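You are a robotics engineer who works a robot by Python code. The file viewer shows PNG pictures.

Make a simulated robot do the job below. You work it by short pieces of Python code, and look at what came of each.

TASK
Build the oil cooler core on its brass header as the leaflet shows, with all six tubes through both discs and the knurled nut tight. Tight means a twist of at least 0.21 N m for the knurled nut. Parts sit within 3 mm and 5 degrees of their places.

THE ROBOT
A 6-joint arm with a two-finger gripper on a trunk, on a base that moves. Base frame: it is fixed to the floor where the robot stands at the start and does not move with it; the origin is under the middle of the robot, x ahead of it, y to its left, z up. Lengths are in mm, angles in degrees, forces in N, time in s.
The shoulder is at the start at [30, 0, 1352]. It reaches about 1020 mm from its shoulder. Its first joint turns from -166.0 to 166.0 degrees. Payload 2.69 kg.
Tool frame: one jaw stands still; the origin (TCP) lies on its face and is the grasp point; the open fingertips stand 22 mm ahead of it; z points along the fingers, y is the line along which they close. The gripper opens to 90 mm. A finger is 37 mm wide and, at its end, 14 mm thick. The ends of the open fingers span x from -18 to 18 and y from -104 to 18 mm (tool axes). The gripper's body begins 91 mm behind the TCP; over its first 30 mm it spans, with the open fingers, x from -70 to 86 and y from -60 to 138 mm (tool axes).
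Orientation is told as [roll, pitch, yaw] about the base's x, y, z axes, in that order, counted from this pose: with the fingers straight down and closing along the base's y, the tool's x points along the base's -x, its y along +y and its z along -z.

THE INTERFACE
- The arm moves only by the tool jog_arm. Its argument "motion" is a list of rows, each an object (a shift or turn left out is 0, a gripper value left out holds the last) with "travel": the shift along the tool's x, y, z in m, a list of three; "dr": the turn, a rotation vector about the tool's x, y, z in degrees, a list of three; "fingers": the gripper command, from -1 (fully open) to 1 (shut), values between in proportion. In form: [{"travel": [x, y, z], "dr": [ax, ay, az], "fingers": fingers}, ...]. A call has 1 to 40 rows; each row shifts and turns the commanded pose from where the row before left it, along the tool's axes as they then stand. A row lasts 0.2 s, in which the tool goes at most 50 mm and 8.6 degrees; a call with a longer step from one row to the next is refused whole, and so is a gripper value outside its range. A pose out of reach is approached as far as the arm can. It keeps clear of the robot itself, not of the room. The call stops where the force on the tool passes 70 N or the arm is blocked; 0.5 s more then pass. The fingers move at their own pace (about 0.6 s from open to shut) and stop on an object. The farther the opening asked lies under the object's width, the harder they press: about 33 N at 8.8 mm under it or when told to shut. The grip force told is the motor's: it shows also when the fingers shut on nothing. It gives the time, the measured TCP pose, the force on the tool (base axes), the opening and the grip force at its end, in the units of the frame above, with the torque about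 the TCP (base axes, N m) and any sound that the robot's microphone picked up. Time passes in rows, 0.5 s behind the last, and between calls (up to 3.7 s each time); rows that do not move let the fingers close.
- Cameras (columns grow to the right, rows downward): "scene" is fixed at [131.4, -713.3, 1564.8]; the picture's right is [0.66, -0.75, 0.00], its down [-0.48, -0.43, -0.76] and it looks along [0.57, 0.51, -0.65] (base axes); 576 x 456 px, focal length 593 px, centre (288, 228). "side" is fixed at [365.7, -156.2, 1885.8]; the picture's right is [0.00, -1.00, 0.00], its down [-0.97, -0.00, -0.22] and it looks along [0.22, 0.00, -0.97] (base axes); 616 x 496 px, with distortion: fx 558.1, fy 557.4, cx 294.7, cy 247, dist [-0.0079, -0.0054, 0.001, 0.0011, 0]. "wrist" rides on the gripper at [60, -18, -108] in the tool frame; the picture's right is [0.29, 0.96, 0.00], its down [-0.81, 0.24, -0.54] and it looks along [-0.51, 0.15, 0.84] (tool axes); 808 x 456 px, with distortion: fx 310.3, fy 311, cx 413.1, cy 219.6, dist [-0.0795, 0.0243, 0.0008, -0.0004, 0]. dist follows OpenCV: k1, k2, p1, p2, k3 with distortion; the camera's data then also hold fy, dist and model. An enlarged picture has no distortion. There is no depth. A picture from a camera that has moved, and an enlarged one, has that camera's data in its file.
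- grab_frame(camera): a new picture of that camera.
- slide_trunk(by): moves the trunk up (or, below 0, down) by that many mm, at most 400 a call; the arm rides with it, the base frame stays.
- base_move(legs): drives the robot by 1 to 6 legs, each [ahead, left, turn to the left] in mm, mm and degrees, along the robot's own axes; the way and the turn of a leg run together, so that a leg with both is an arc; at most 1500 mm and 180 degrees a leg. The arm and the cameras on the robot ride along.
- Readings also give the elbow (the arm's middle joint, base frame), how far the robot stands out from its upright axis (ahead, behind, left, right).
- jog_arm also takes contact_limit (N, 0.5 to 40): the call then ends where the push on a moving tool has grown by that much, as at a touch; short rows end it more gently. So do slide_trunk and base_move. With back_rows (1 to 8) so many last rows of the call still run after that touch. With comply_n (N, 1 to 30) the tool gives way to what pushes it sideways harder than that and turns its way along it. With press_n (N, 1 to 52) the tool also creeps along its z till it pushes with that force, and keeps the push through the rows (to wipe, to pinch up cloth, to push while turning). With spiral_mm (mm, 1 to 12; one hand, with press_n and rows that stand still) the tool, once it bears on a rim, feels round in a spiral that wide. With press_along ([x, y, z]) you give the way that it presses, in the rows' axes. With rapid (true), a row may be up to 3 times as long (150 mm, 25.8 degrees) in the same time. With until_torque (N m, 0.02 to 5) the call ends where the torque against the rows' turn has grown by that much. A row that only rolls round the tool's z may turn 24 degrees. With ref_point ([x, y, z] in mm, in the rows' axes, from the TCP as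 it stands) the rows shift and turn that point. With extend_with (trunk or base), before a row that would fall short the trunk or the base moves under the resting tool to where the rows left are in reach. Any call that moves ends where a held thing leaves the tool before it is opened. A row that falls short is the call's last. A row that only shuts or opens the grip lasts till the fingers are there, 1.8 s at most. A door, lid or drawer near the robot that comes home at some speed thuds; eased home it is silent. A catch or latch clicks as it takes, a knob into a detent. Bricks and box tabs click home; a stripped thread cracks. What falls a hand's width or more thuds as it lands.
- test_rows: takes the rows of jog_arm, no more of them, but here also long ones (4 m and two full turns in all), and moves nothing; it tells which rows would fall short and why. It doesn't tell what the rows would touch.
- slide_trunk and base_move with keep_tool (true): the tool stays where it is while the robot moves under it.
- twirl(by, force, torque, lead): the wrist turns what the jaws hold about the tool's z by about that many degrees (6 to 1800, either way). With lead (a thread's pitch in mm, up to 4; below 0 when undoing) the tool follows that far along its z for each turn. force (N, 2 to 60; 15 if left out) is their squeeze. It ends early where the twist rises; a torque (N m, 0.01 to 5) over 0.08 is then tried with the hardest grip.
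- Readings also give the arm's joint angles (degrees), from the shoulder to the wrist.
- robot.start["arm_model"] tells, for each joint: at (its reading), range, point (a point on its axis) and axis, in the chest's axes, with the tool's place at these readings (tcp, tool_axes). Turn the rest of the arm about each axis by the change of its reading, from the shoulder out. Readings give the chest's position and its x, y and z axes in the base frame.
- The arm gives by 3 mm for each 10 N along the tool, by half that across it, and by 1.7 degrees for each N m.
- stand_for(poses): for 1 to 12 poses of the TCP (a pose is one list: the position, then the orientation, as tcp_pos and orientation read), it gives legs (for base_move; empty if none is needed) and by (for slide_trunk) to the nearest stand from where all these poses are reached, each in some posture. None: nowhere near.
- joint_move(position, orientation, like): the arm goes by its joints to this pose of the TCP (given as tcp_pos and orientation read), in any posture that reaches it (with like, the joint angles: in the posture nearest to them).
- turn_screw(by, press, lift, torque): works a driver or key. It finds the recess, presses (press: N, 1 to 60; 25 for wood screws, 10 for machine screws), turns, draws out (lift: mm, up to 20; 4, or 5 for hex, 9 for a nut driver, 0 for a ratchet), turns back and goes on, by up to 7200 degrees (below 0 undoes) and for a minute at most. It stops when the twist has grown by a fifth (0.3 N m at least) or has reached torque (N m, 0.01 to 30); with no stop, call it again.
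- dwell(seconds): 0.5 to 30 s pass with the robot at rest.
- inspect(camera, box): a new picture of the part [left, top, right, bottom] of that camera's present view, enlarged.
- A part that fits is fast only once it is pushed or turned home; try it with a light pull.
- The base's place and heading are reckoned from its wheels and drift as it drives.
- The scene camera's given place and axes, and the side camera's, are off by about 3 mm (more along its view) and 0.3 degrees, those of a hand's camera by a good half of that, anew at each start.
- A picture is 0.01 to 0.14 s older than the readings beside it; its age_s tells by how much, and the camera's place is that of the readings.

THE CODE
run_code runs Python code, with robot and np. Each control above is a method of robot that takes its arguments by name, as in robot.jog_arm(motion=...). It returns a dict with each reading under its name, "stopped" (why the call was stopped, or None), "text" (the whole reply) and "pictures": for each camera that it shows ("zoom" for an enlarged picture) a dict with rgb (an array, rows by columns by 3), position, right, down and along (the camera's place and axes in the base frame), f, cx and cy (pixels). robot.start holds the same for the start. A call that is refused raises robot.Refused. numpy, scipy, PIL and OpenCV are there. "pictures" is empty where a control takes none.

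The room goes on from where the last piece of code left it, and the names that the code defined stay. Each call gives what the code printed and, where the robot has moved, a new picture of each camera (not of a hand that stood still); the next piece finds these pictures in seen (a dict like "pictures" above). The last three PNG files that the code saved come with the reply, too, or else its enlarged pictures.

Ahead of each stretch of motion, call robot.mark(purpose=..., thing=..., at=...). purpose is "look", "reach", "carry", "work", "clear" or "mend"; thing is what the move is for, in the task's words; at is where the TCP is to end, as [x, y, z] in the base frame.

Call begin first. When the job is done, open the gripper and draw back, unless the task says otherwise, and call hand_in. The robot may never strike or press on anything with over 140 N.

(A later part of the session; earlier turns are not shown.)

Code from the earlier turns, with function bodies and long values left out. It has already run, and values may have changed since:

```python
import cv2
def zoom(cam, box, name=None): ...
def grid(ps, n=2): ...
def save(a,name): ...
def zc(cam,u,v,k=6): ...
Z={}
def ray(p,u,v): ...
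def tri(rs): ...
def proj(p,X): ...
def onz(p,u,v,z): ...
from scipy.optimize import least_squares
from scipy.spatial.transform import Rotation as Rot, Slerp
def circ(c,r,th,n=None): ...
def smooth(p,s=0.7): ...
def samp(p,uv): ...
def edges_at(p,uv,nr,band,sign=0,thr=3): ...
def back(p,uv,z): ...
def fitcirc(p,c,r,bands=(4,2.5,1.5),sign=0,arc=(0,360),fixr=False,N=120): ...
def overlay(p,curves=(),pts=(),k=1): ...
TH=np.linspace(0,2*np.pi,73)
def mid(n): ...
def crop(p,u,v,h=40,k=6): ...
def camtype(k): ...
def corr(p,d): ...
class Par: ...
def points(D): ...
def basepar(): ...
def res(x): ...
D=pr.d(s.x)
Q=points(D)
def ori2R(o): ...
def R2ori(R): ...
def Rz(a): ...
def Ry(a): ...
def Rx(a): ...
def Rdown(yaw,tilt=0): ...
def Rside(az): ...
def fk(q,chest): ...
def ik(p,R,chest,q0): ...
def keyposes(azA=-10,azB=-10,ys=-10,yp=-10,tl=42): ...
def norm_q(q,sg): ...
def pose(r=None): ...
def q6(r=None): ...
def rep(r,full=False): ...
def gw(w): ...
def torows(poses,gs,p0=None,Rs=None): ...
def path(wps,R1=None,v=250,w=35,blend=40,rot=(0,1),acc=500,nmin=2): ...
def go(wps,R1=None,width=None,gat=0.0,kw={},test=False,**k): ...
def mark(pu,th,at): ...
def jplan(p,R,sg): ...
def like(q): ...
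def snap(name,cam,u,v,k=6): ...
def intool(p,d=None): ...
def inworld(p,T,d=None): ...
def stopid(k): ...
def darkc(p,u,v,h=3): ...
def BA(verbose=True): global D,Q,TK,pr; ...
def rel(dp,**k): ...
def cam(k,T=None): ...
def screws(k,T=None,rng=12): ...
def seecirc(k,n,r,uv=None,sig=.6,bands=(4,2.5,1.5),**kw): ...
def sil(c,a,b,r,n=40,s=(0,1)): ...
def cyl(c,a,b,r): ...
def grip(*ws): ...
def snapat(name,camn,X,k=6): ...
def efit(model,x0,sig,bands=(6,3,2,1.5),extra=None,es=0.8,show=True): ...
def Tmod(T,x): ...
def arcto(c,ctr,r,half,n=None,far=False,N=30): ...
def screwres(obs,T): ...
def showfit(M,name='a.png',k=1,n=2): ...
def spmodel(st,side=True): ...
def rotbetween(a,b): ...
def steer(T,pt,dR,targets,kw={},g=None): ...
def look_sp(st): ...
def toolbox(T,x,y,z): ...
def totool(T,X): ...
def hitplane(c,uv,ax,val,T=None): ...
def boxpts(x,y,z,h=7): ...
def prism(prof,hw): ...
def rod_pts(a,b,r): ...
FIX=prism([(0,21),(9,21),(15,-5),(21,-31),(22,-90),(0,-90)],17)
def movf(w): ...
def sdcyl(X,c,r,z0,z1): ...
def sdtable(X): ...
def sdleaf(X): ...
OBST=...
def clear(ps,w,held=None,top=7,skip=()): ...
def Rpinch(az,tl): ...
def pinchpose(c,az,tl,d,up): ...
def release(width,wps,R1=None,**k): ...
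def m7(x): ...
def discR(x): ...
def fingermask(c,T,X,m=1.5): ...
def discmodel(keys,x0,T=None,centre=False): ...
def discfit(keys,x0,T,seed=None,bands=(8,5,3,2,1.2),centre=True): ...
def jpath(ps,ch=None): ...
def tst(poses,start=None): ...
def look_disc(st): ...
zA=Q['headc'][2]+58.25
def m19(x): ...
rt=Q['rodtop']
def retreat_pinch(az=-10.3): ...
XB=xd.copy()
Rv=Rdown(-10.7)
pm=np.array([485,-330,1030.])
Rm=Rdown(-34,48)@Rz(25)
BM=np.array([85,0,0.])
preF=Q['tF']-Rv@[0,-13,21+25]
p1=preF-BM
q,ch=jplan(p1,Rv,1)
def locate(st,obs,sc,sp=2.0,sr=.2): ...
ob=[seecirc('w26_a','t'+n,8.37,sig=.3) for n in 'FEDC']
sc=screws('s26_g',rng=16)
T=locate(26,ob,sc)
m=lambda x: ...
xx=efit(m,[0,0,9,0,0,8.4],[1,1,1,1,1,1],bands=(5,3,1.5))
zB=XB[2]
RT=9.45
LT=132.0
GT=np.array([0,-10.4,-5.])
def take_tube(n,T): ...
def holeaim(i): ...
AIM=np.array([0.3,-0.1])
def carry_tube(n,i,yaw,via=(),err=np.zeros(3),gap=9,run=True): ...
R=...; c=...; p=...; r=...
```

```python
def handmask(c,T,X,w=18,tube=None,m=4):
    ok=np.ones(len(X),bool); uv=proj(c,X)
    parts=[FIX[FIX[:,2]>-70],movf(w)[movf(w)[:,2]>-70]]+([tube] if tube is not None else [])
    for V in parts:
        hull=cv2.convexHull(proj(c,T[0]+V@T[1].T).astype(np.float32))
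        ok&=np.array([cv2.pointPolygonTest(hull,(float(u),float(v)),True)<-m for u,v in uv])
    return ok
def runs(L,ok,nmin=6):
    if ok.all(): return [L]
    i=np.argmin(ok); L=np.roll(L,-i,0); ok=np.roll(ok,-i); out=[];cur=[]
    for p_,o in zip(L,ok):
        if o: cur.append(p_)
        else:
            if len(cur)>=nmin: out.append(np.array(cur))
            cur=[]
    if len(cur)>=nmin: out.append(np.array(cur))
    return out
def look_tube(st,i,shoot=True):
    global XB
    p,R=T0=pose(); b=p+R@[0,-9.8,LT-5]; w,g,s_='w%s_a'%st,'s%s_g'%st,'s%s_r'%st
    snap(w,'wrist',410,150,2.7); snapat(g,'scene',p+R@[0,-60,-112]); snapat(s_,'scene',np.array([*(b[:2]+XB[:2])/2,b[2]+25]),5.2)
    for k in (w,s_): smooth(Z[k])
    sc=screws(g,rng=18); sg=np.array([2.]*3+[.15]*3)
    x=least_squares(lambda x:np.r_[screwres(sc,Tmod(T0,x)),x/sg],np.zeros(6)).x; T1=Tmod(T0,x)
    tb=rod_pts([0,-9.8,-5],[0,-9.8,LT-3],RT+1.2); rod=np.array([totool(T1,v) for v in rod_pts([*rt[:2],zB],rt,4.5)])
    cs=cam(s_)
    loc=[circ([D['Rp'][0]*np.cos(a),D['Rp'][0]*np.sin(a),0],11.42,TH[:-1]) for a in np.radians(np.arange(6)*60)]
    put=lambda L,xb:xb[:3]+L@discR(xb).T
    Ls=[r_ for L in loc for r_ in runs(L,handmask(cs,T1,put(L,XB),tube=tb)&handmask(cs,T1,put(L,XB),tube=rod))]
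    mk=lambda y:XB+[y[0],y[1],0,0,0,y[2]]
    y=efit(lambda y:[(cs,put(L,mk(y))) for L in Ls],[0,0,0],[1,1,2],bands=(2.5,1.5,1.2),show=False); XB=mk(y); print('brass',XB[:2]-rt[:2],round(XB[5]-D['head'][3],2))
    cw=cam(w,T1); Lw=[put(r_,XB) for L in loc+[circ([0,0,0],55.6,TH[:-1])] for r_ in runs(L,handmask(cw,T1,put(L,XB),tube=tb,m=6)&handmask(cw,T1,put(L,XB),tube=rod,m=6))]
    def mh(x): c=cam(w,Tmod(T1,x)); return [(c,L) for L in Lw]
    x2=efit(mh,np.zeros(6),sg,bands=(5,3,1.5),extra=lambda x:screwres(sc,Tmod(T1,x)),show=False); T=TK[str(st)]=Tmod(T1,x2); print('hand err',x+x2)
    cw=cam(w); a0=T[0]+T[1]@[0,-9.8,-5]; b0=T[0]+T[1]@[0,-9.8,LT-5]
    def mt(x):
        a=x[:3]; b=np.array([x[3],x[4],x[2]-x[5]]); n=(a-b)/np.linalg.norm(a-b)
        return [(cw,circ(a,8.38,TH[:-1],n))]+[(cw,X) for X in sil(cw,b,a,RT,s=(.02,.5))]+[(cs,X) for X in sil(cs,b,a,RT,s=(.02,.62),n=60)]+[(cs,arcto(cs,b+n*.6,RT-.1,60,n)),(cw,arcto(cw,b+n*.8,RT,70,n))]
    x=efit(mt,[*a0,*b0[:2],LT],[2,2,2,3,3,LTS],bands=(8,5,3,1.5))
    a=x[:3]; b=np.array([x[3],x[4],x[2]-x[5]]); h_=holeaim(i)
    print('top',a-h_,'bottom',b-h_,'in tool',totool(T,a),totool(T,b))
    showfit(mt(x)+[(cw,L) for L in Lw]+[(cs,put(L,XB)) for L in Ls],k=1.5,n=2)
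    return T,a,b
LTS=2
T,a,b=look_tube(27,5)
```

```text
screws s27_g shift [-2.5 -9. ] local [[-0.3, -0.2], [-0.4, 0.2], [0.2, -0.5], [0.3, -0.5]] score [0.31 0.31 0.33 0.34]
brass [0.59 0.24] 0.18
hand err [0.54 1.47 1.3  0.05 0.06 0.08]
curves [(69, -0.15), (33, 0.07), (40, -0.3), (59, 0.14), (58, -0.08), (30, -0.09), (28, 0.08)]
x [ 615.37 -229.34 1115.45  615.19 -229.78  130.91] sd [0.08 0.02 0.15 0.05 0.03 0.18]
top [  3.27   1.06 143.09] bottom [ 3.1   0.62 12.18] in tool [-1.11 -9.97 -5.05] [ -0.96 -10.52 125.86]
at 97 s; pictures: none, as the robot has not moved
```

View /workdir/runs/start0/a.png

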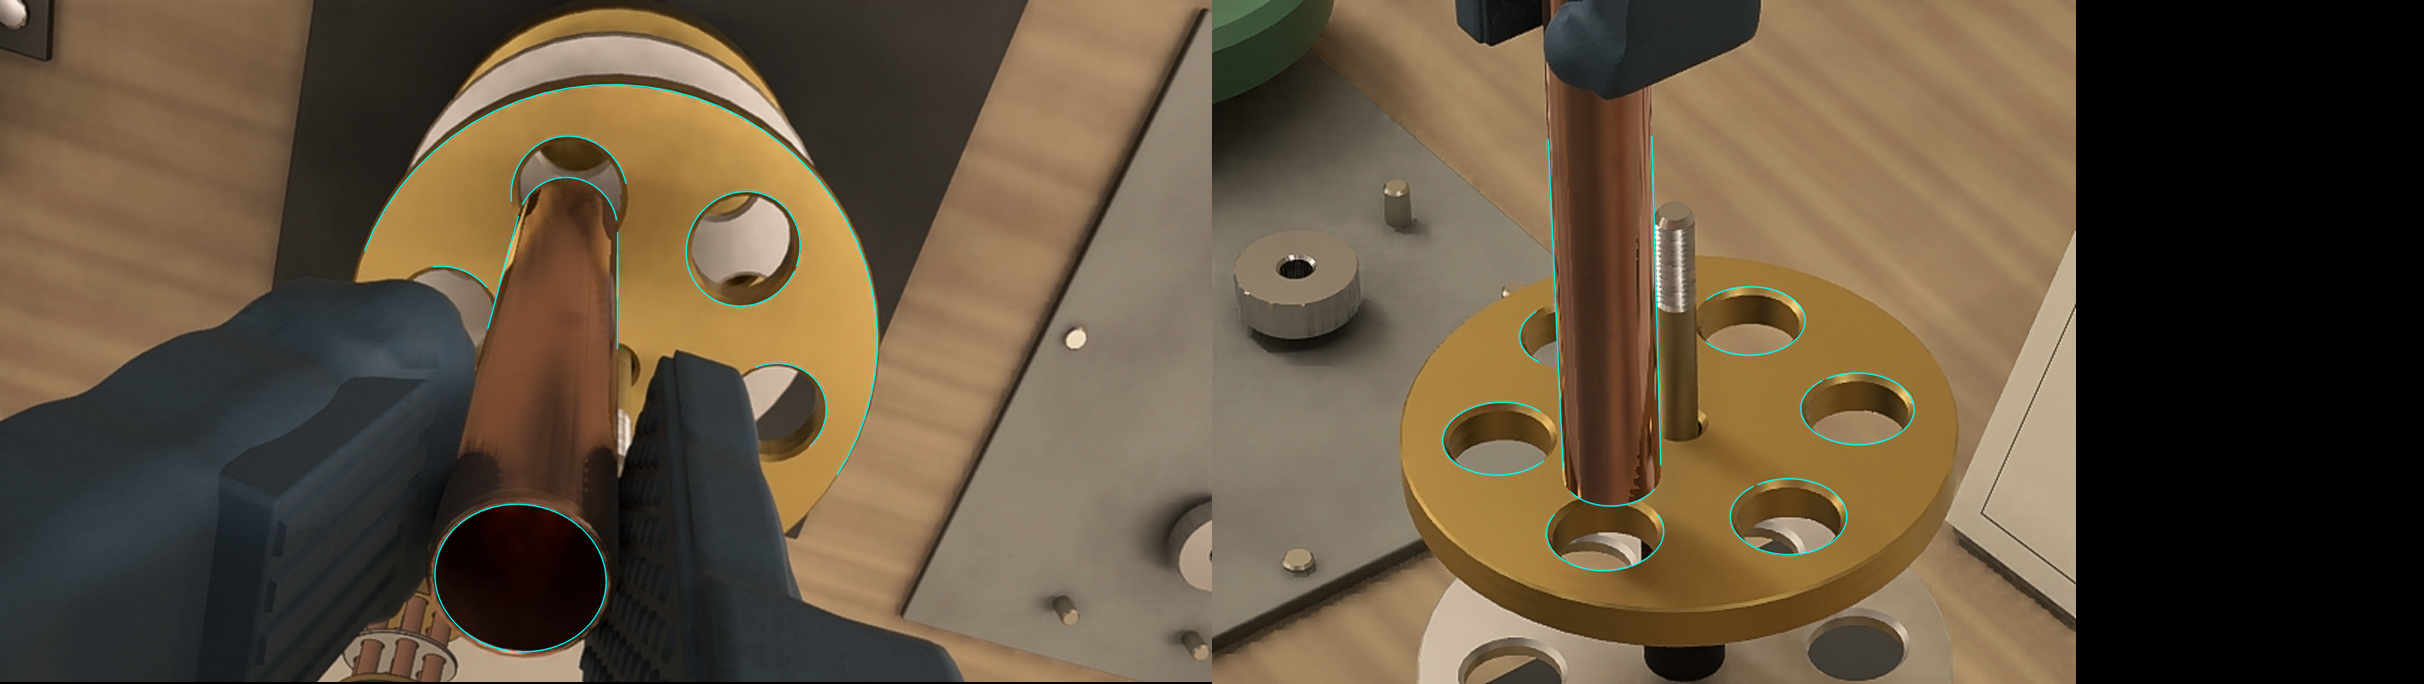

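```python
LT=131.0; LTS=.2
_sf=showfit
def showfit(M,name='a.png',k=1,n=2): _sf(M,name,k=min(k,1.2) if n==2 else k,n=n)
h_=holeaim(5)
r=steer(T,b,rotbetween(a-b,[0,0,1]),[b+(h_+[0,0,3]-b)*t for t in (.4,.8,1)])
T,a,b=look_tube(28,5)
```

```text
t 97.7 tcp [610.0, -221.8, 1100.4] ori [0.0, -0.1, -10.7] F [-0.2, -0.1, -0.7] T [0.01, 0.0, -0.01] w 18.0 g 33.3 stop None {"joints allow a turn about the tool's z of": [180.0, -160.0]}
screws s28_g shift [ 0.  -7.5] local [[0.1, 0.3], [-0.2, 0.2], [0.7, 0.0], [0.6, -0.5]] score [0.31 0.29 0.33 0.32]
brass [0.61 0.26] 0.17
hand err [ 1.64  1.71  0.48  0.09  0.07 -0.01]
curves [(69, -0.16), (37, -0.27), (35, 0.66), (54, 0.02), (53, -0.04), (25, -0.2), (28, 0.11)]
x [ 610.87 -230.1  1105.92  610.68 -230.45  130.91] sd [0.07 0.02 0.12 0.04 0.04 0.13]
top [ -1.22   0.3  133.56] bottom [-1.41 -0.05  2.64] in tool [-1.11 -9.97 -5.05] [ -0.95 -10.53 125.86]
at 98 s; pictures: scene, wrist, side, a.png
```

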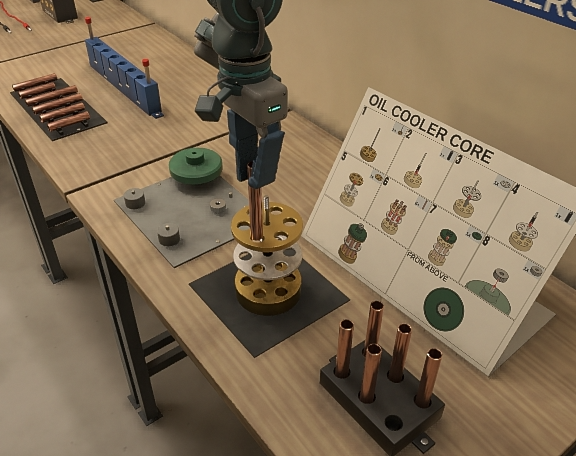

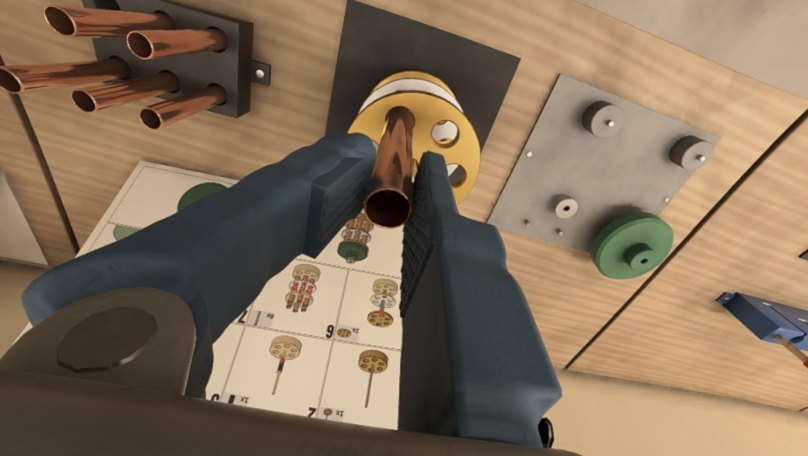

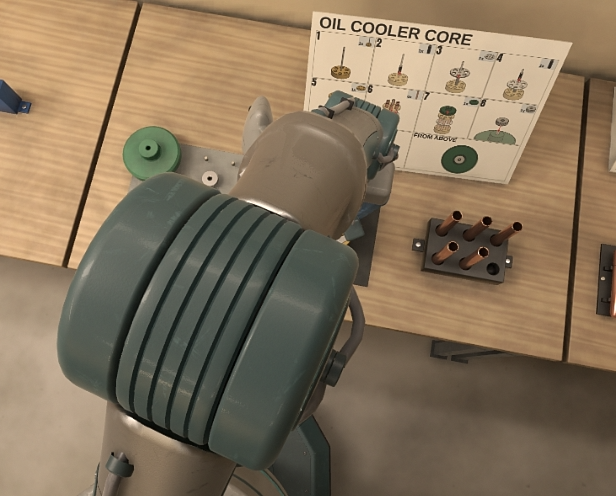

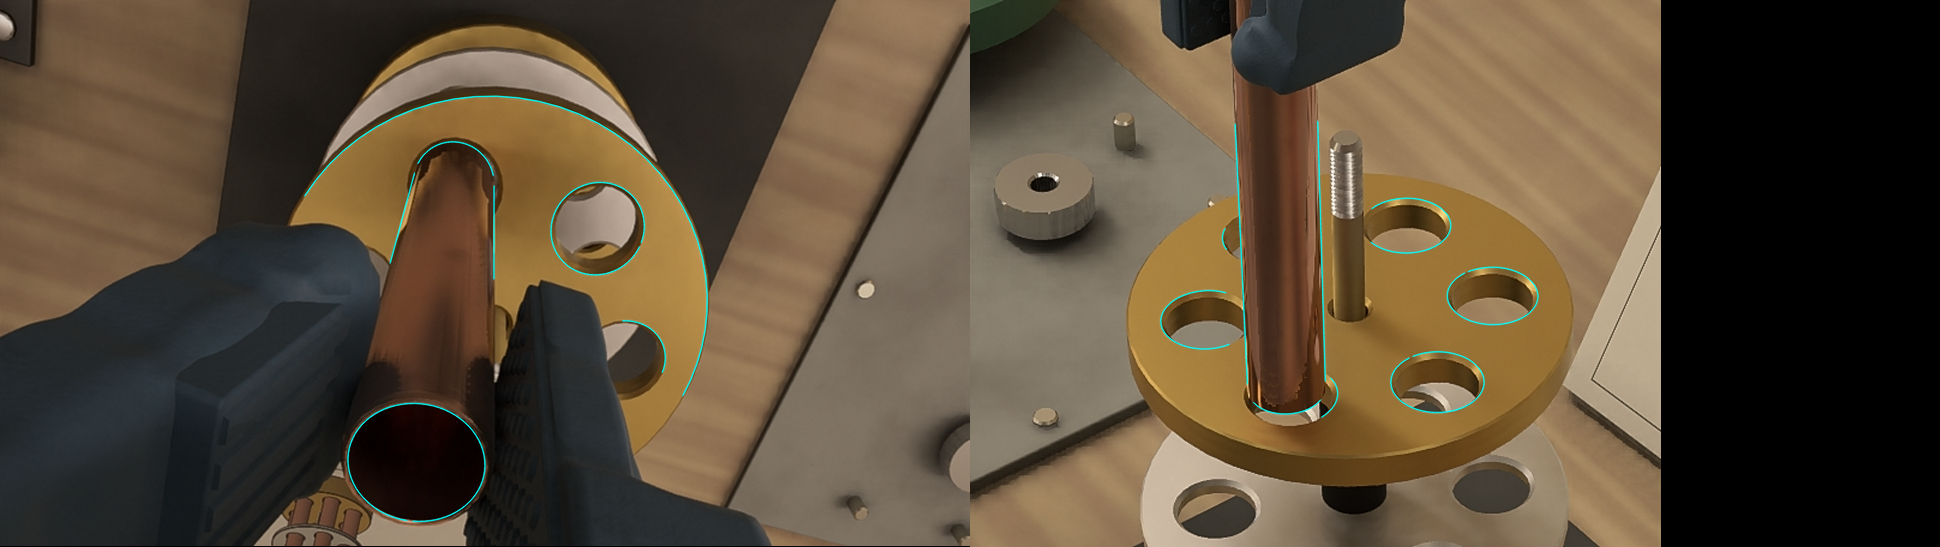

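```python
def insert(T,b,i,dR=np.eye(3),lim=3.5):
    h_=holeaim(i); e=np.r_[(XB[:2]-rt[:2]-AIM)*.6,0]; zend=24.0-totool(T,b)[2]
    g=b[2]-zB
    tg=([h_+e+[0,0,g*.6]] if g>5 else [])+[h_+e+[0,0,z] for z in (1.5,-.5,-3,-6)]+[h_+e*max(0,1+z/50)+[0,0,z] for z in np.linspace(-10,zend,20)]
    return steer(T,b,dR,tg,kw=dict(contact_limit=lim))
def look_stack(st):
    p,R=pose(); snapat('s%s_u'%st,'scene',np.array([*rt[:2],zB+10])); snapat('s%s_l'%st,'scene',np.array([*rt[:2],zA-25])); snap('w%s_a'%st,'wrist',410,170,1.6)
    save(grid([Z[k%st]['rgb'] for k in('s%s_u','s%s_l','w%s_a')]),'a.png')
r=insert(T,b+[.45,0,0],5); look_stack(29)
```

```text
t 103.2 tcp [612.4, -219.8, 997.1] ori [0.2, 0.0, -10.8] F [-1.0, -0.5, 0.3] T [-0.05, 0.1, -0.01] w 18.0 g 33.4 stop None {"joints allow a turn about the tool's z of": [180.0, -160.0]}
at 103 s; pictures: scene, wrist, side, a.png
```

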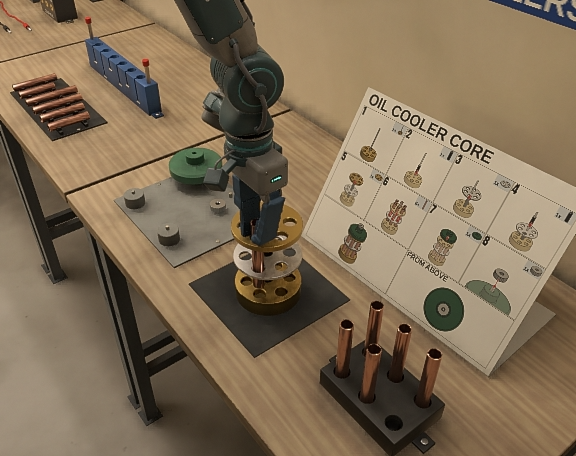

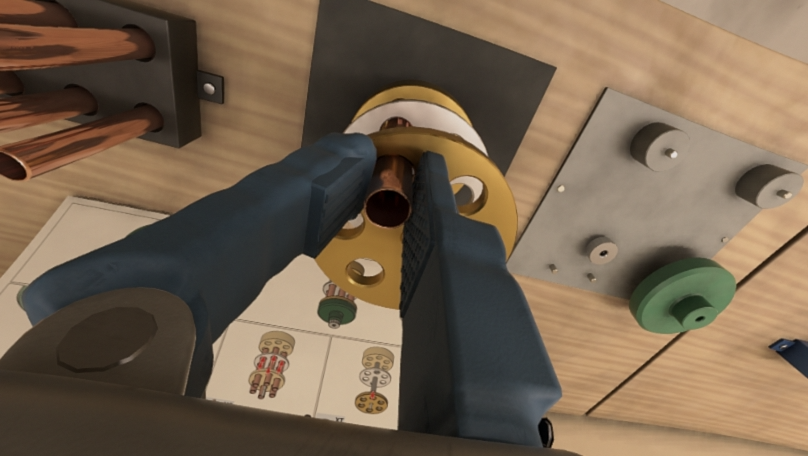

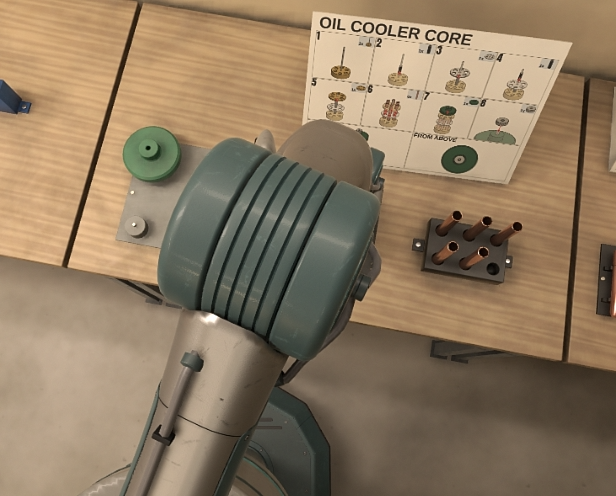

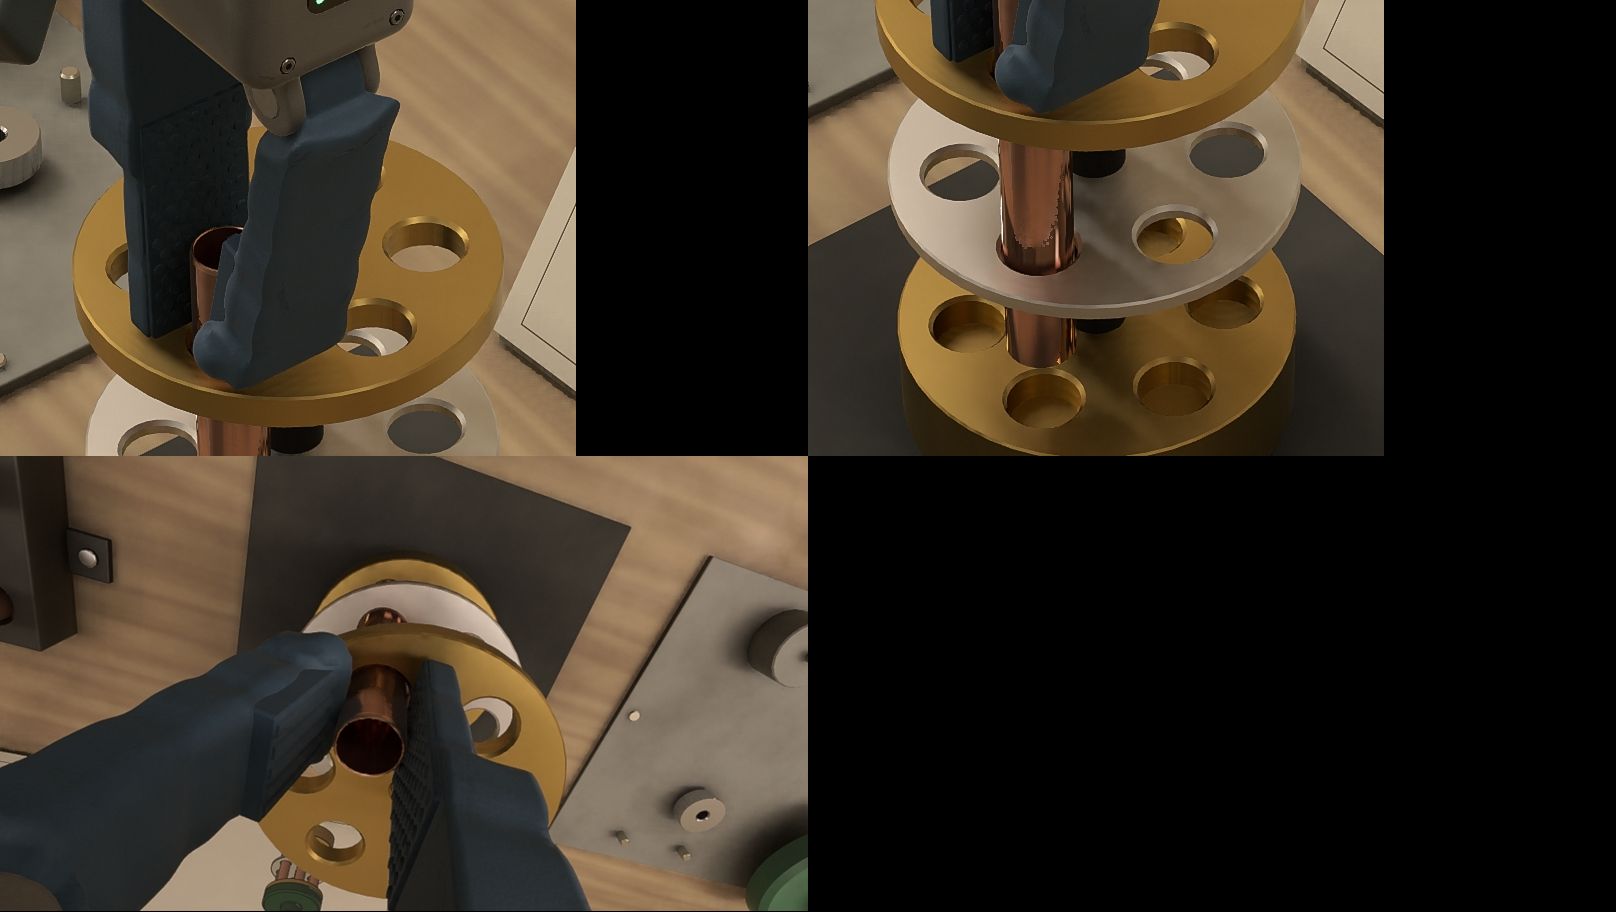

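```python
p,R=pose(); mark('clear','first tube',p+[0,0,30])
r=grip(27); look_stack(30)
```

```text
t 103.8 tcp [612.6, -221.5, 996.7] ori [0.2, 0.1, -10.8] F [0.0, 1.1, -0.1] T [-0.01, 0.01, -0.02] w 27.2 g 0.2 stop None {'mean force': [-0.25, -0.45, 0.19], "joints allow a turn about the tool's z of": [180.0, -160.0]}
at 104 s; pictures: scene, wrist, side, a.png
```

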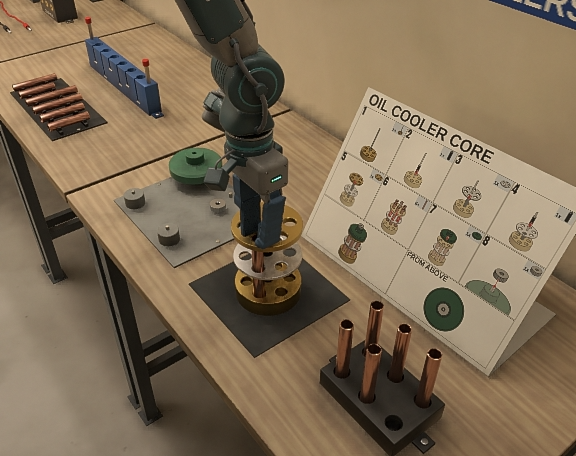

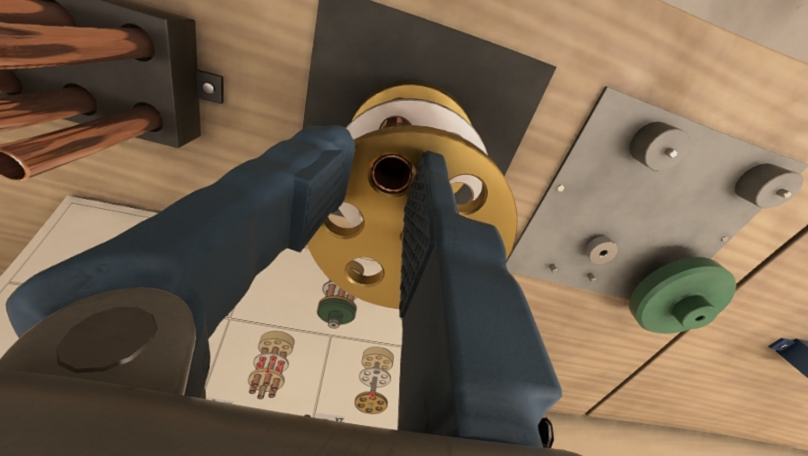

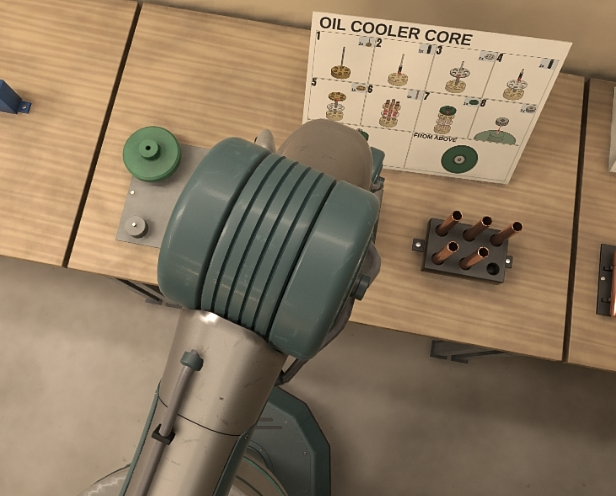

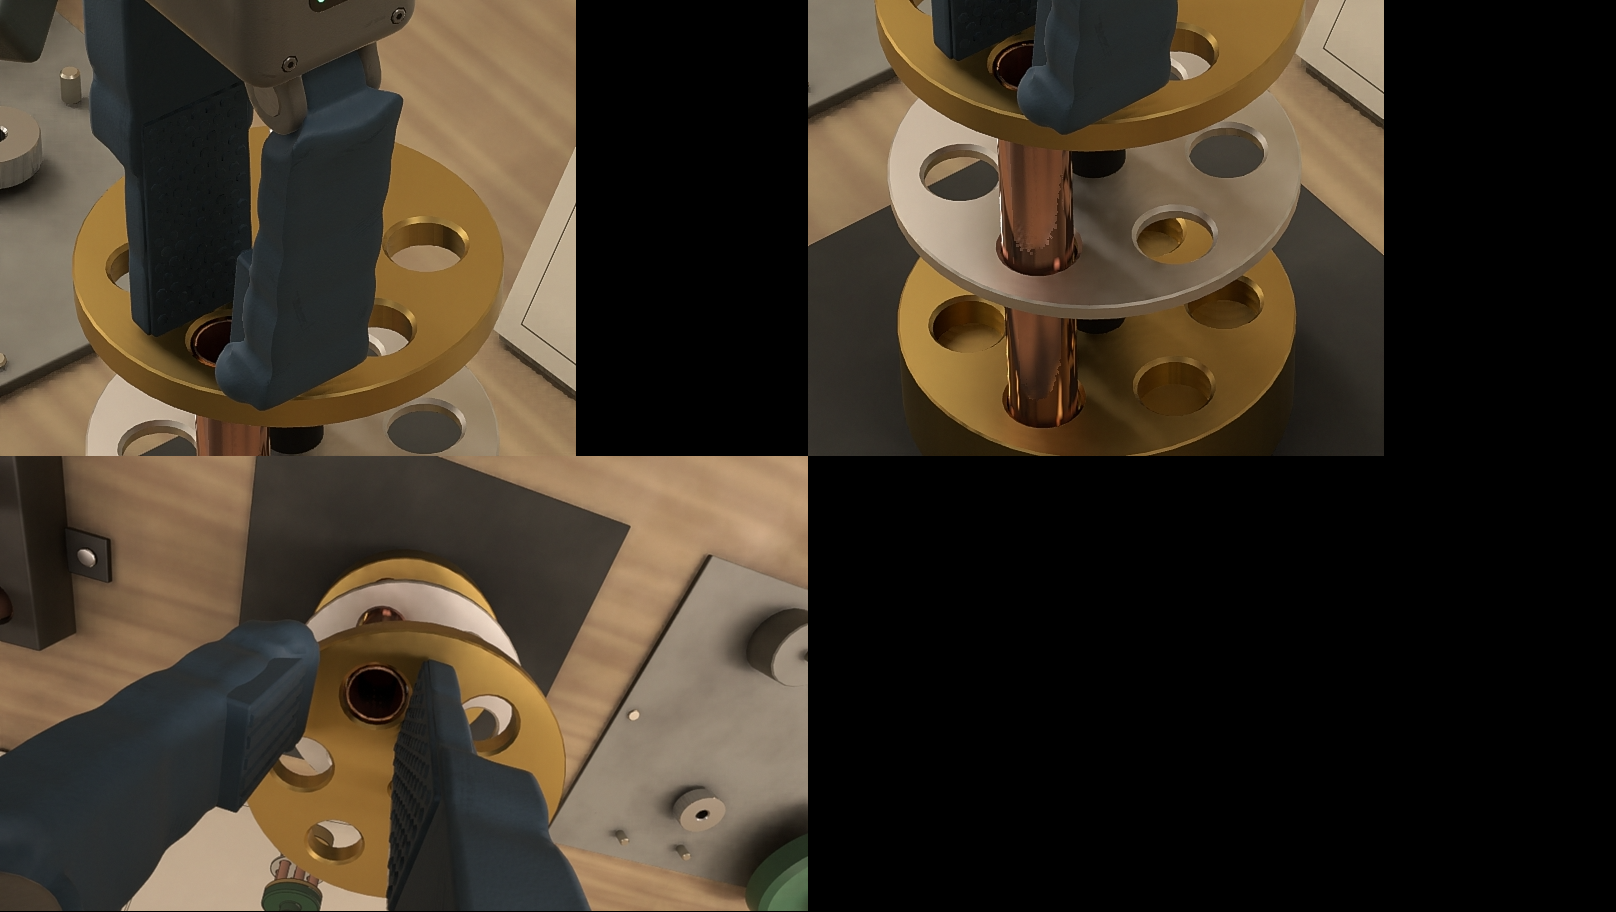

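```python
LEFT=list('ABCDE'); ERR_R=np.array([.6,0,1.0]); ERR_H=np.array([1.1,1.6,.9])
def goto_rack(n,st,name,out):
    p,R=pose(); pre=Q['t'+n]-Rv@[0,-12.5,21+16]-ERR_R
    wp=[p+np.array(out,float),pre+[4,30,22],pre]; kw=dict(blend=[25,25],rot=(.2,.9),v=280,w=42)
    ps=path(wp,Rv,**kw); clear(ps,27,top=4); t=tst(ps)
    if not t.startswith('every'): print(t); return None
    mark('reach',name,Q['t'+n]-Rv@GT); r=go(wp,Rv,**kw)
    p,R=pose(); w='w%s_a'%st; snap(w,'wrist',440,170,1.6); snapat('s%s_g'%st,'scene',p+R@[0,-60,-112],5)
    T0=(p+ERR_R,R); TK[str(st)]=T0; c=cam(w); ob=[]
    for k in LEFT:
        X=circ(Q['t'+k],9.5,TH); uv=proj(c,X)
        if handmask(c,T0,X,w=27,m=1).all() and uv.min()>5 and uv[:,0].max()<803 and uv[:,1].max()<451 or k==n: ob.append(seecirc(w,'t'+k,8.3,sig=.3,bands=(7,4,2,1.5)))
    T=locate(st,ob,screws('s%s_g'%st,rng=16)); v=totool(T,Q['t'+n]); print('tube in tool',v)
    save(overlay(cam(w),[circ(Q['t'+k],8.38,TH) for k in LEFT]),'b.png')
    return T if np.abs(v-[0,-12.5,37]).max()<3.5 else None
def fetch(n,i,yaw,st,name,out,via=()):
    T=goto_rack(n,st,name,out)
    if T is None: return
    r=take_tube(n,T)
    if not 16.5<r['gripper_width']<19.5: return
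    LEFT.remove(n)
    r=carry_tube(n,i,yaw,via=via,err=ERR_H,gap=8)
    if r and r['stopped'] is None: return look_tube(st+1,i)
res_=fetch('E',2,-10.7,31,'second tube',[-14,-6,30],via=[(690,-268)])
```

```text
8 rows; [(12.3, ('fix', 'brass'), 0), (14.7, ('mov', 'brass'), 0), (14.9, ('fix', 'rod'), 0), (15.7, ('fix', 'tE'), 7)]
t 106.0 tcp [569.1, -466.2, 994.4] ori [-0.1, -0.3, -10.7] F [-0.5, 0.2, -0.6] T [-0.02, 0.0, 0.03] w 27.2 g 0.1 stop None {"joints allow a turn about the tool's z of": [200.0, -130.0]}
w31_a tB [ 1.03 -0.3   0.  ] 8.3 [285.14 350.52] 0.21 120
w31_a tE [ 0.37 -0.15  0.  ] 8.37 [320.26 221.59] 0.17 120
screws s31_g shift [3.5 4.5] local [[-0.3, 0.5], [-0.9, 0.1], [0.2, 0.1], [-0.2, -0.5]] score [0.24 0.31 0.24 0.25]
hand err [ 0.95 -0.1  -0.37  0.23  0.18  0.06] res 0.6
tube in tool [ -0.17 -13.15  37.63]
t 106.9 tcp [570.0, -469.8, 950.9] ori [-0.1, -0.3, -10.7] F [-0.1, 0.2, 1.0] T [0.03, 0.03, 0.01] w 27.2 g 0.0 stop None {"joints allow a turn about the tool's z of": [200.0, -130.0]}
t 107.8 tcp [569.0, -468.7, 951.4] ori [0.1, -0.1, -10.7] F [-0.5, -0.3, -0.9] T [0.04, 0.06, -0.01] w 17.7 g 32.6 stop None {'mean force': [0.43, 0.16, -0.08], "joints allow a turn about the tool's z of": [200.0, -130.0]}
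14 rows; [(7.1, ('held', 'brass'), 13), (12.8, ('held', 'table'), 0), (18.7, ('fix', 'tD'), 0)]
every row is in reach
t 111.1 tcp [682.1, -197.6, 1102.0] ori [-0.2, -0.2, -10.7] F [-0.2, 0.4, -0.5] T [0.01, 0.0, 0.0] w 17.7 g 32.3 stop None {"joints allow a turn about the tool's z of": [180.0, -160.0]}
screws s32_g shift [ 2.  -8.5] local [[0.0, 0.1], [-0.4, 0.5], [0.3, -0.4], [-0.1, -0.4]] score [0.3  0.28 0.32 0.33]
brass [0.57 0.26] -0.01
hand err [ 0.64  0.54  1.37  0.03  0.28 -0.03]
curves [(71, -0.2), (35, -0.15), (18, 0.47), (56, 0.12), (52, 0.07), (28, -0.11), (27, 0.15)]
x [ 680.12 -206.72 1110.    679.87 -207.66  130.84] sd [0.07 0.02 0.13 0.05 0.04 0.14]
top [ -0.07  -0.32 137.64] bottom [-0.32 -1.27  6.8 ] in tool [  0.79 -10.    -6.59] [  0.67 -10.47 124.25]
at 111 s; pictures: scene, wrist, side, b.png, a.png
```

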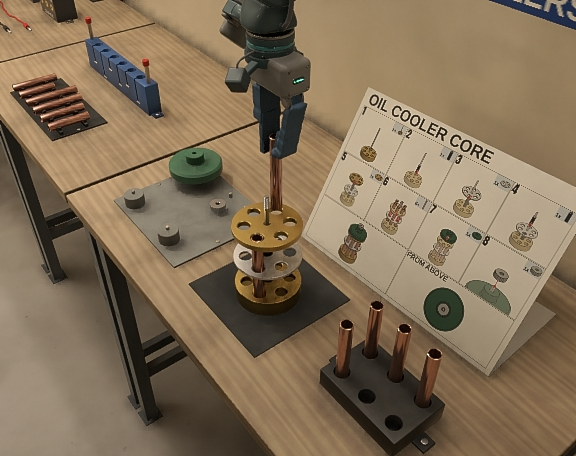

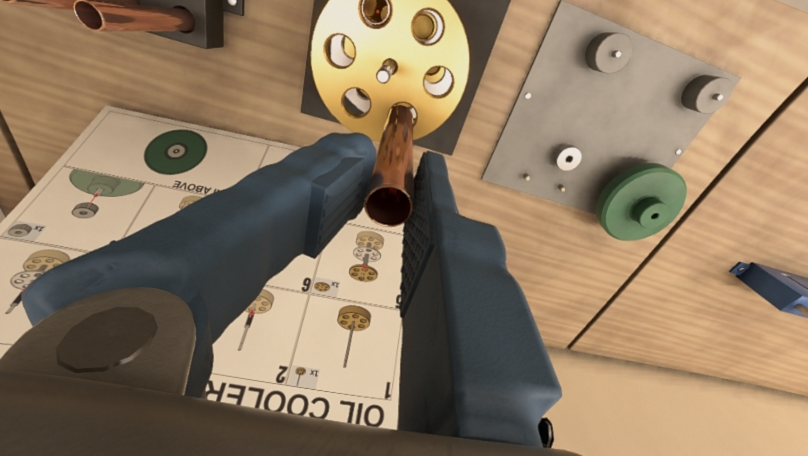

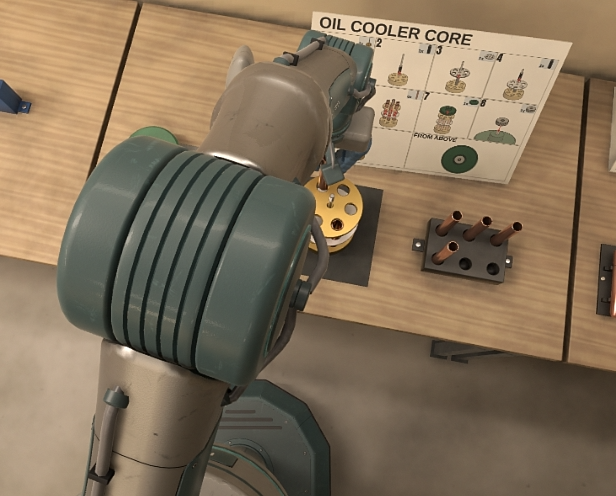

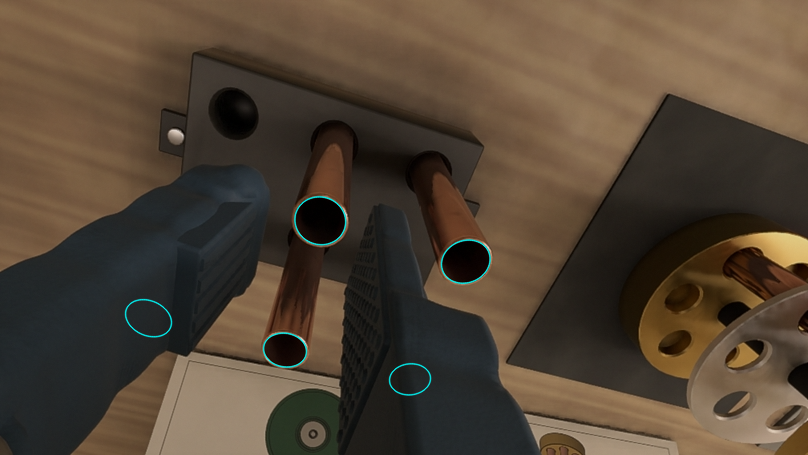

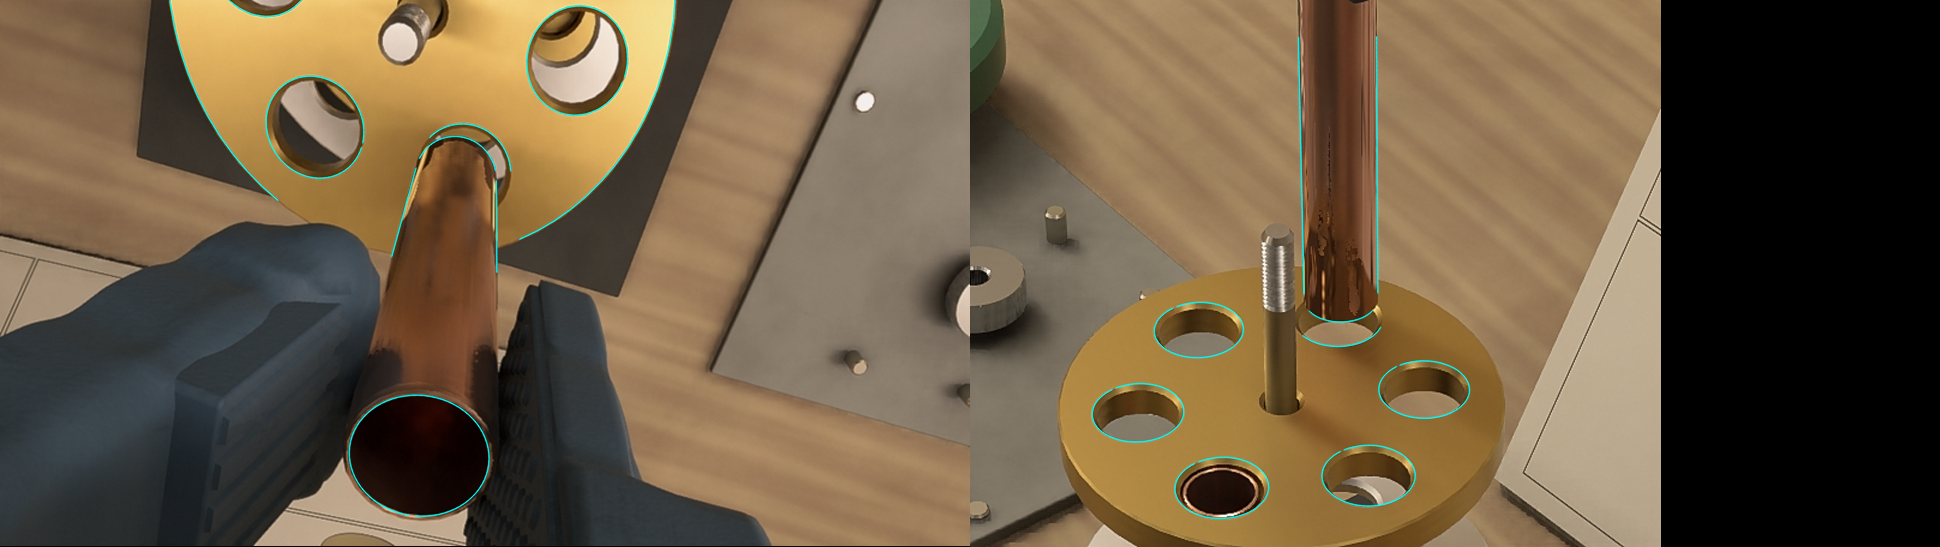

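```python
def put_tube(res_,i,st,name):
    T,a,b=res_; dR=Rot.from_rotvec(Rot.from_matrix(rotbetween(a-b,[0,0,1])).as_rotvec()*.8).as_matrix()
    r=insert(T,b,i,dR)
    if r['stopped'] is None and np.linalg.norm(r['ft_force'])<5:
        mark('clear',name,pose()[0]+[0,0,30]); r=grip(27)
    look_stack(st)
put_tube(res_,2,33,'second tube')
```

```text
t 115.5 tcp [682.6, -197.3, 1029.9] ori [0.1, -0.2, -10.8] F [0.1, -1.0, -0.5] T [-0.07, 0.11, -0.01] w 17.7 g 32.0 stop stopped in row 20: the force on the tool changed by as much as was asked; the commanded pose now lies on the row's line, as far along as the tool got {"joints allow a turn about the tool's z of": [180.0, -160.0], 'stopped in row 20': "the force on the tool changed by as much as was asked; the commanded pose now lies on the row's line, as far along as the tool got"}
at 116 s; pictures: scene, wrist, side, a.png
```

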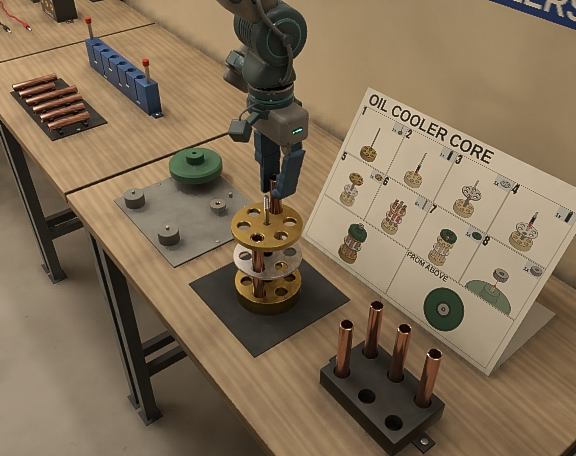

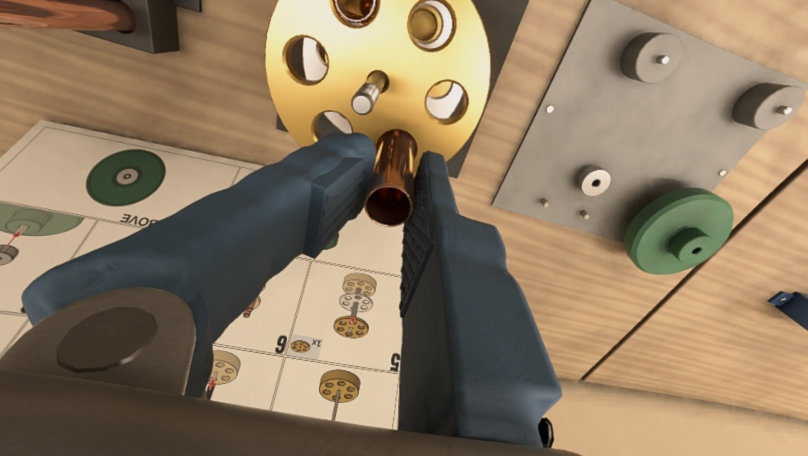

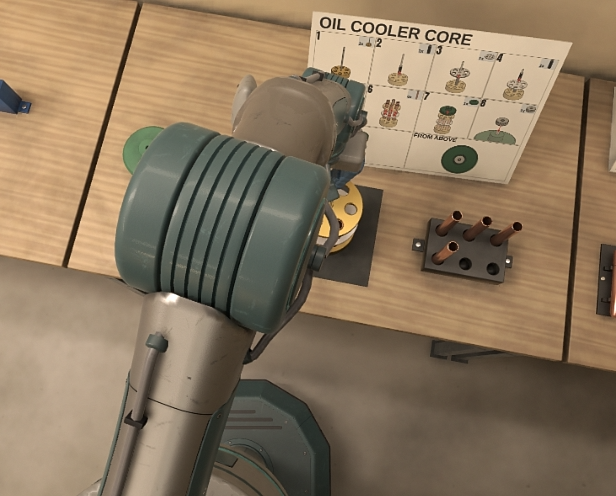

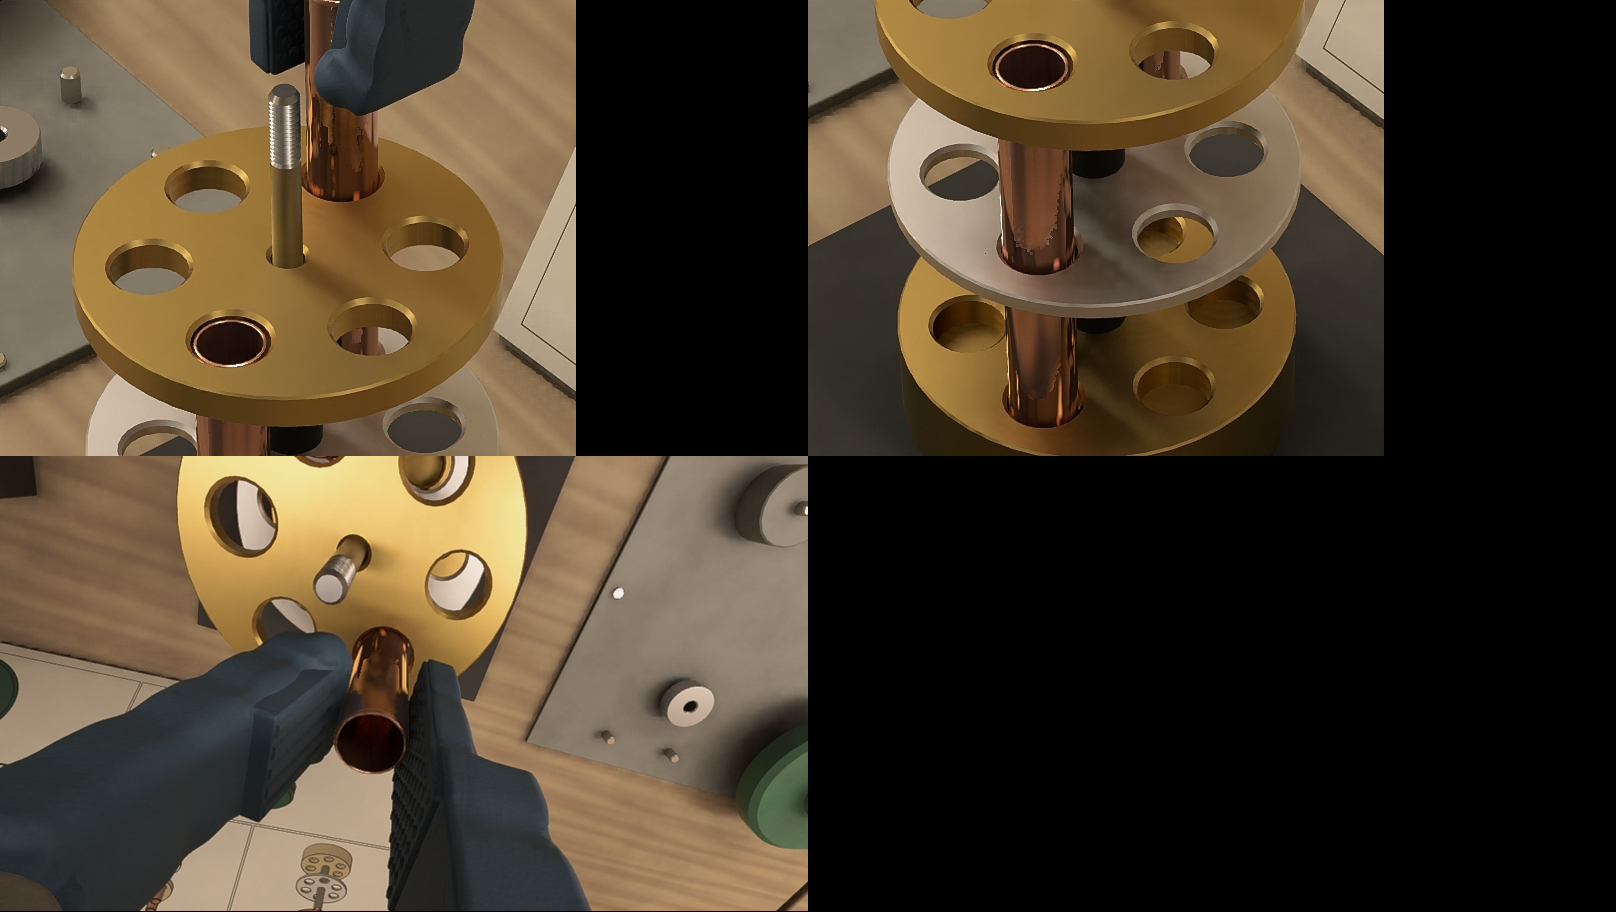

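```python
def finish_tube(st,name,shift,zerr=1.0,lim=5):
    p,R=pose(); z1=zB+24.2-zerr; n=int(np.ceil((p[2]-z1)/4.5))
    ps=[(np.array([p[0]+shift[0],p[1]+shift[1],z]),R) for z in [p[2]-1.5]+list(np.linspace(p[2]-4,z1,n))]
    r=rep(robot.jog_arm(motion=torows(ps,[None]*len(ps)),contact_limit=lim))
    if r['stopped'] is None and np.linalg.norm(r['ft_force'])<5:
        mark('clear',name,pose()[0]+[0,0,30]); r=grip(27)
    look_stack(st)
finish_tube(34,'second tube',(-.4,-.3))
```

```text
t 117.7 tcp [681.6, -197.3, 996.0] ori [0.2, -0.2, -10.8] F [-0.7, -0.9, -0.3] T [-0.04, 0.05, -0.01] w 17.7 g 32.1 stop None {"joints allow a turn about the tool's z of": [180.0, -160.0]}
t 118.2 tcp [680.8, -197.2, 996.4] ori [0.2, -0.2, -10.8] F [0.8, -0.5, 0.4] T [0.0, 0.01, 0.0] w 27.1 g 0.0 stop None {'mean force': [0.06, 0.19, -0.42], "joints allow a turn about the tool's z of": [180.0, -160.0]}
at 118 s; pictures: scene, wrist, side, a.png
```

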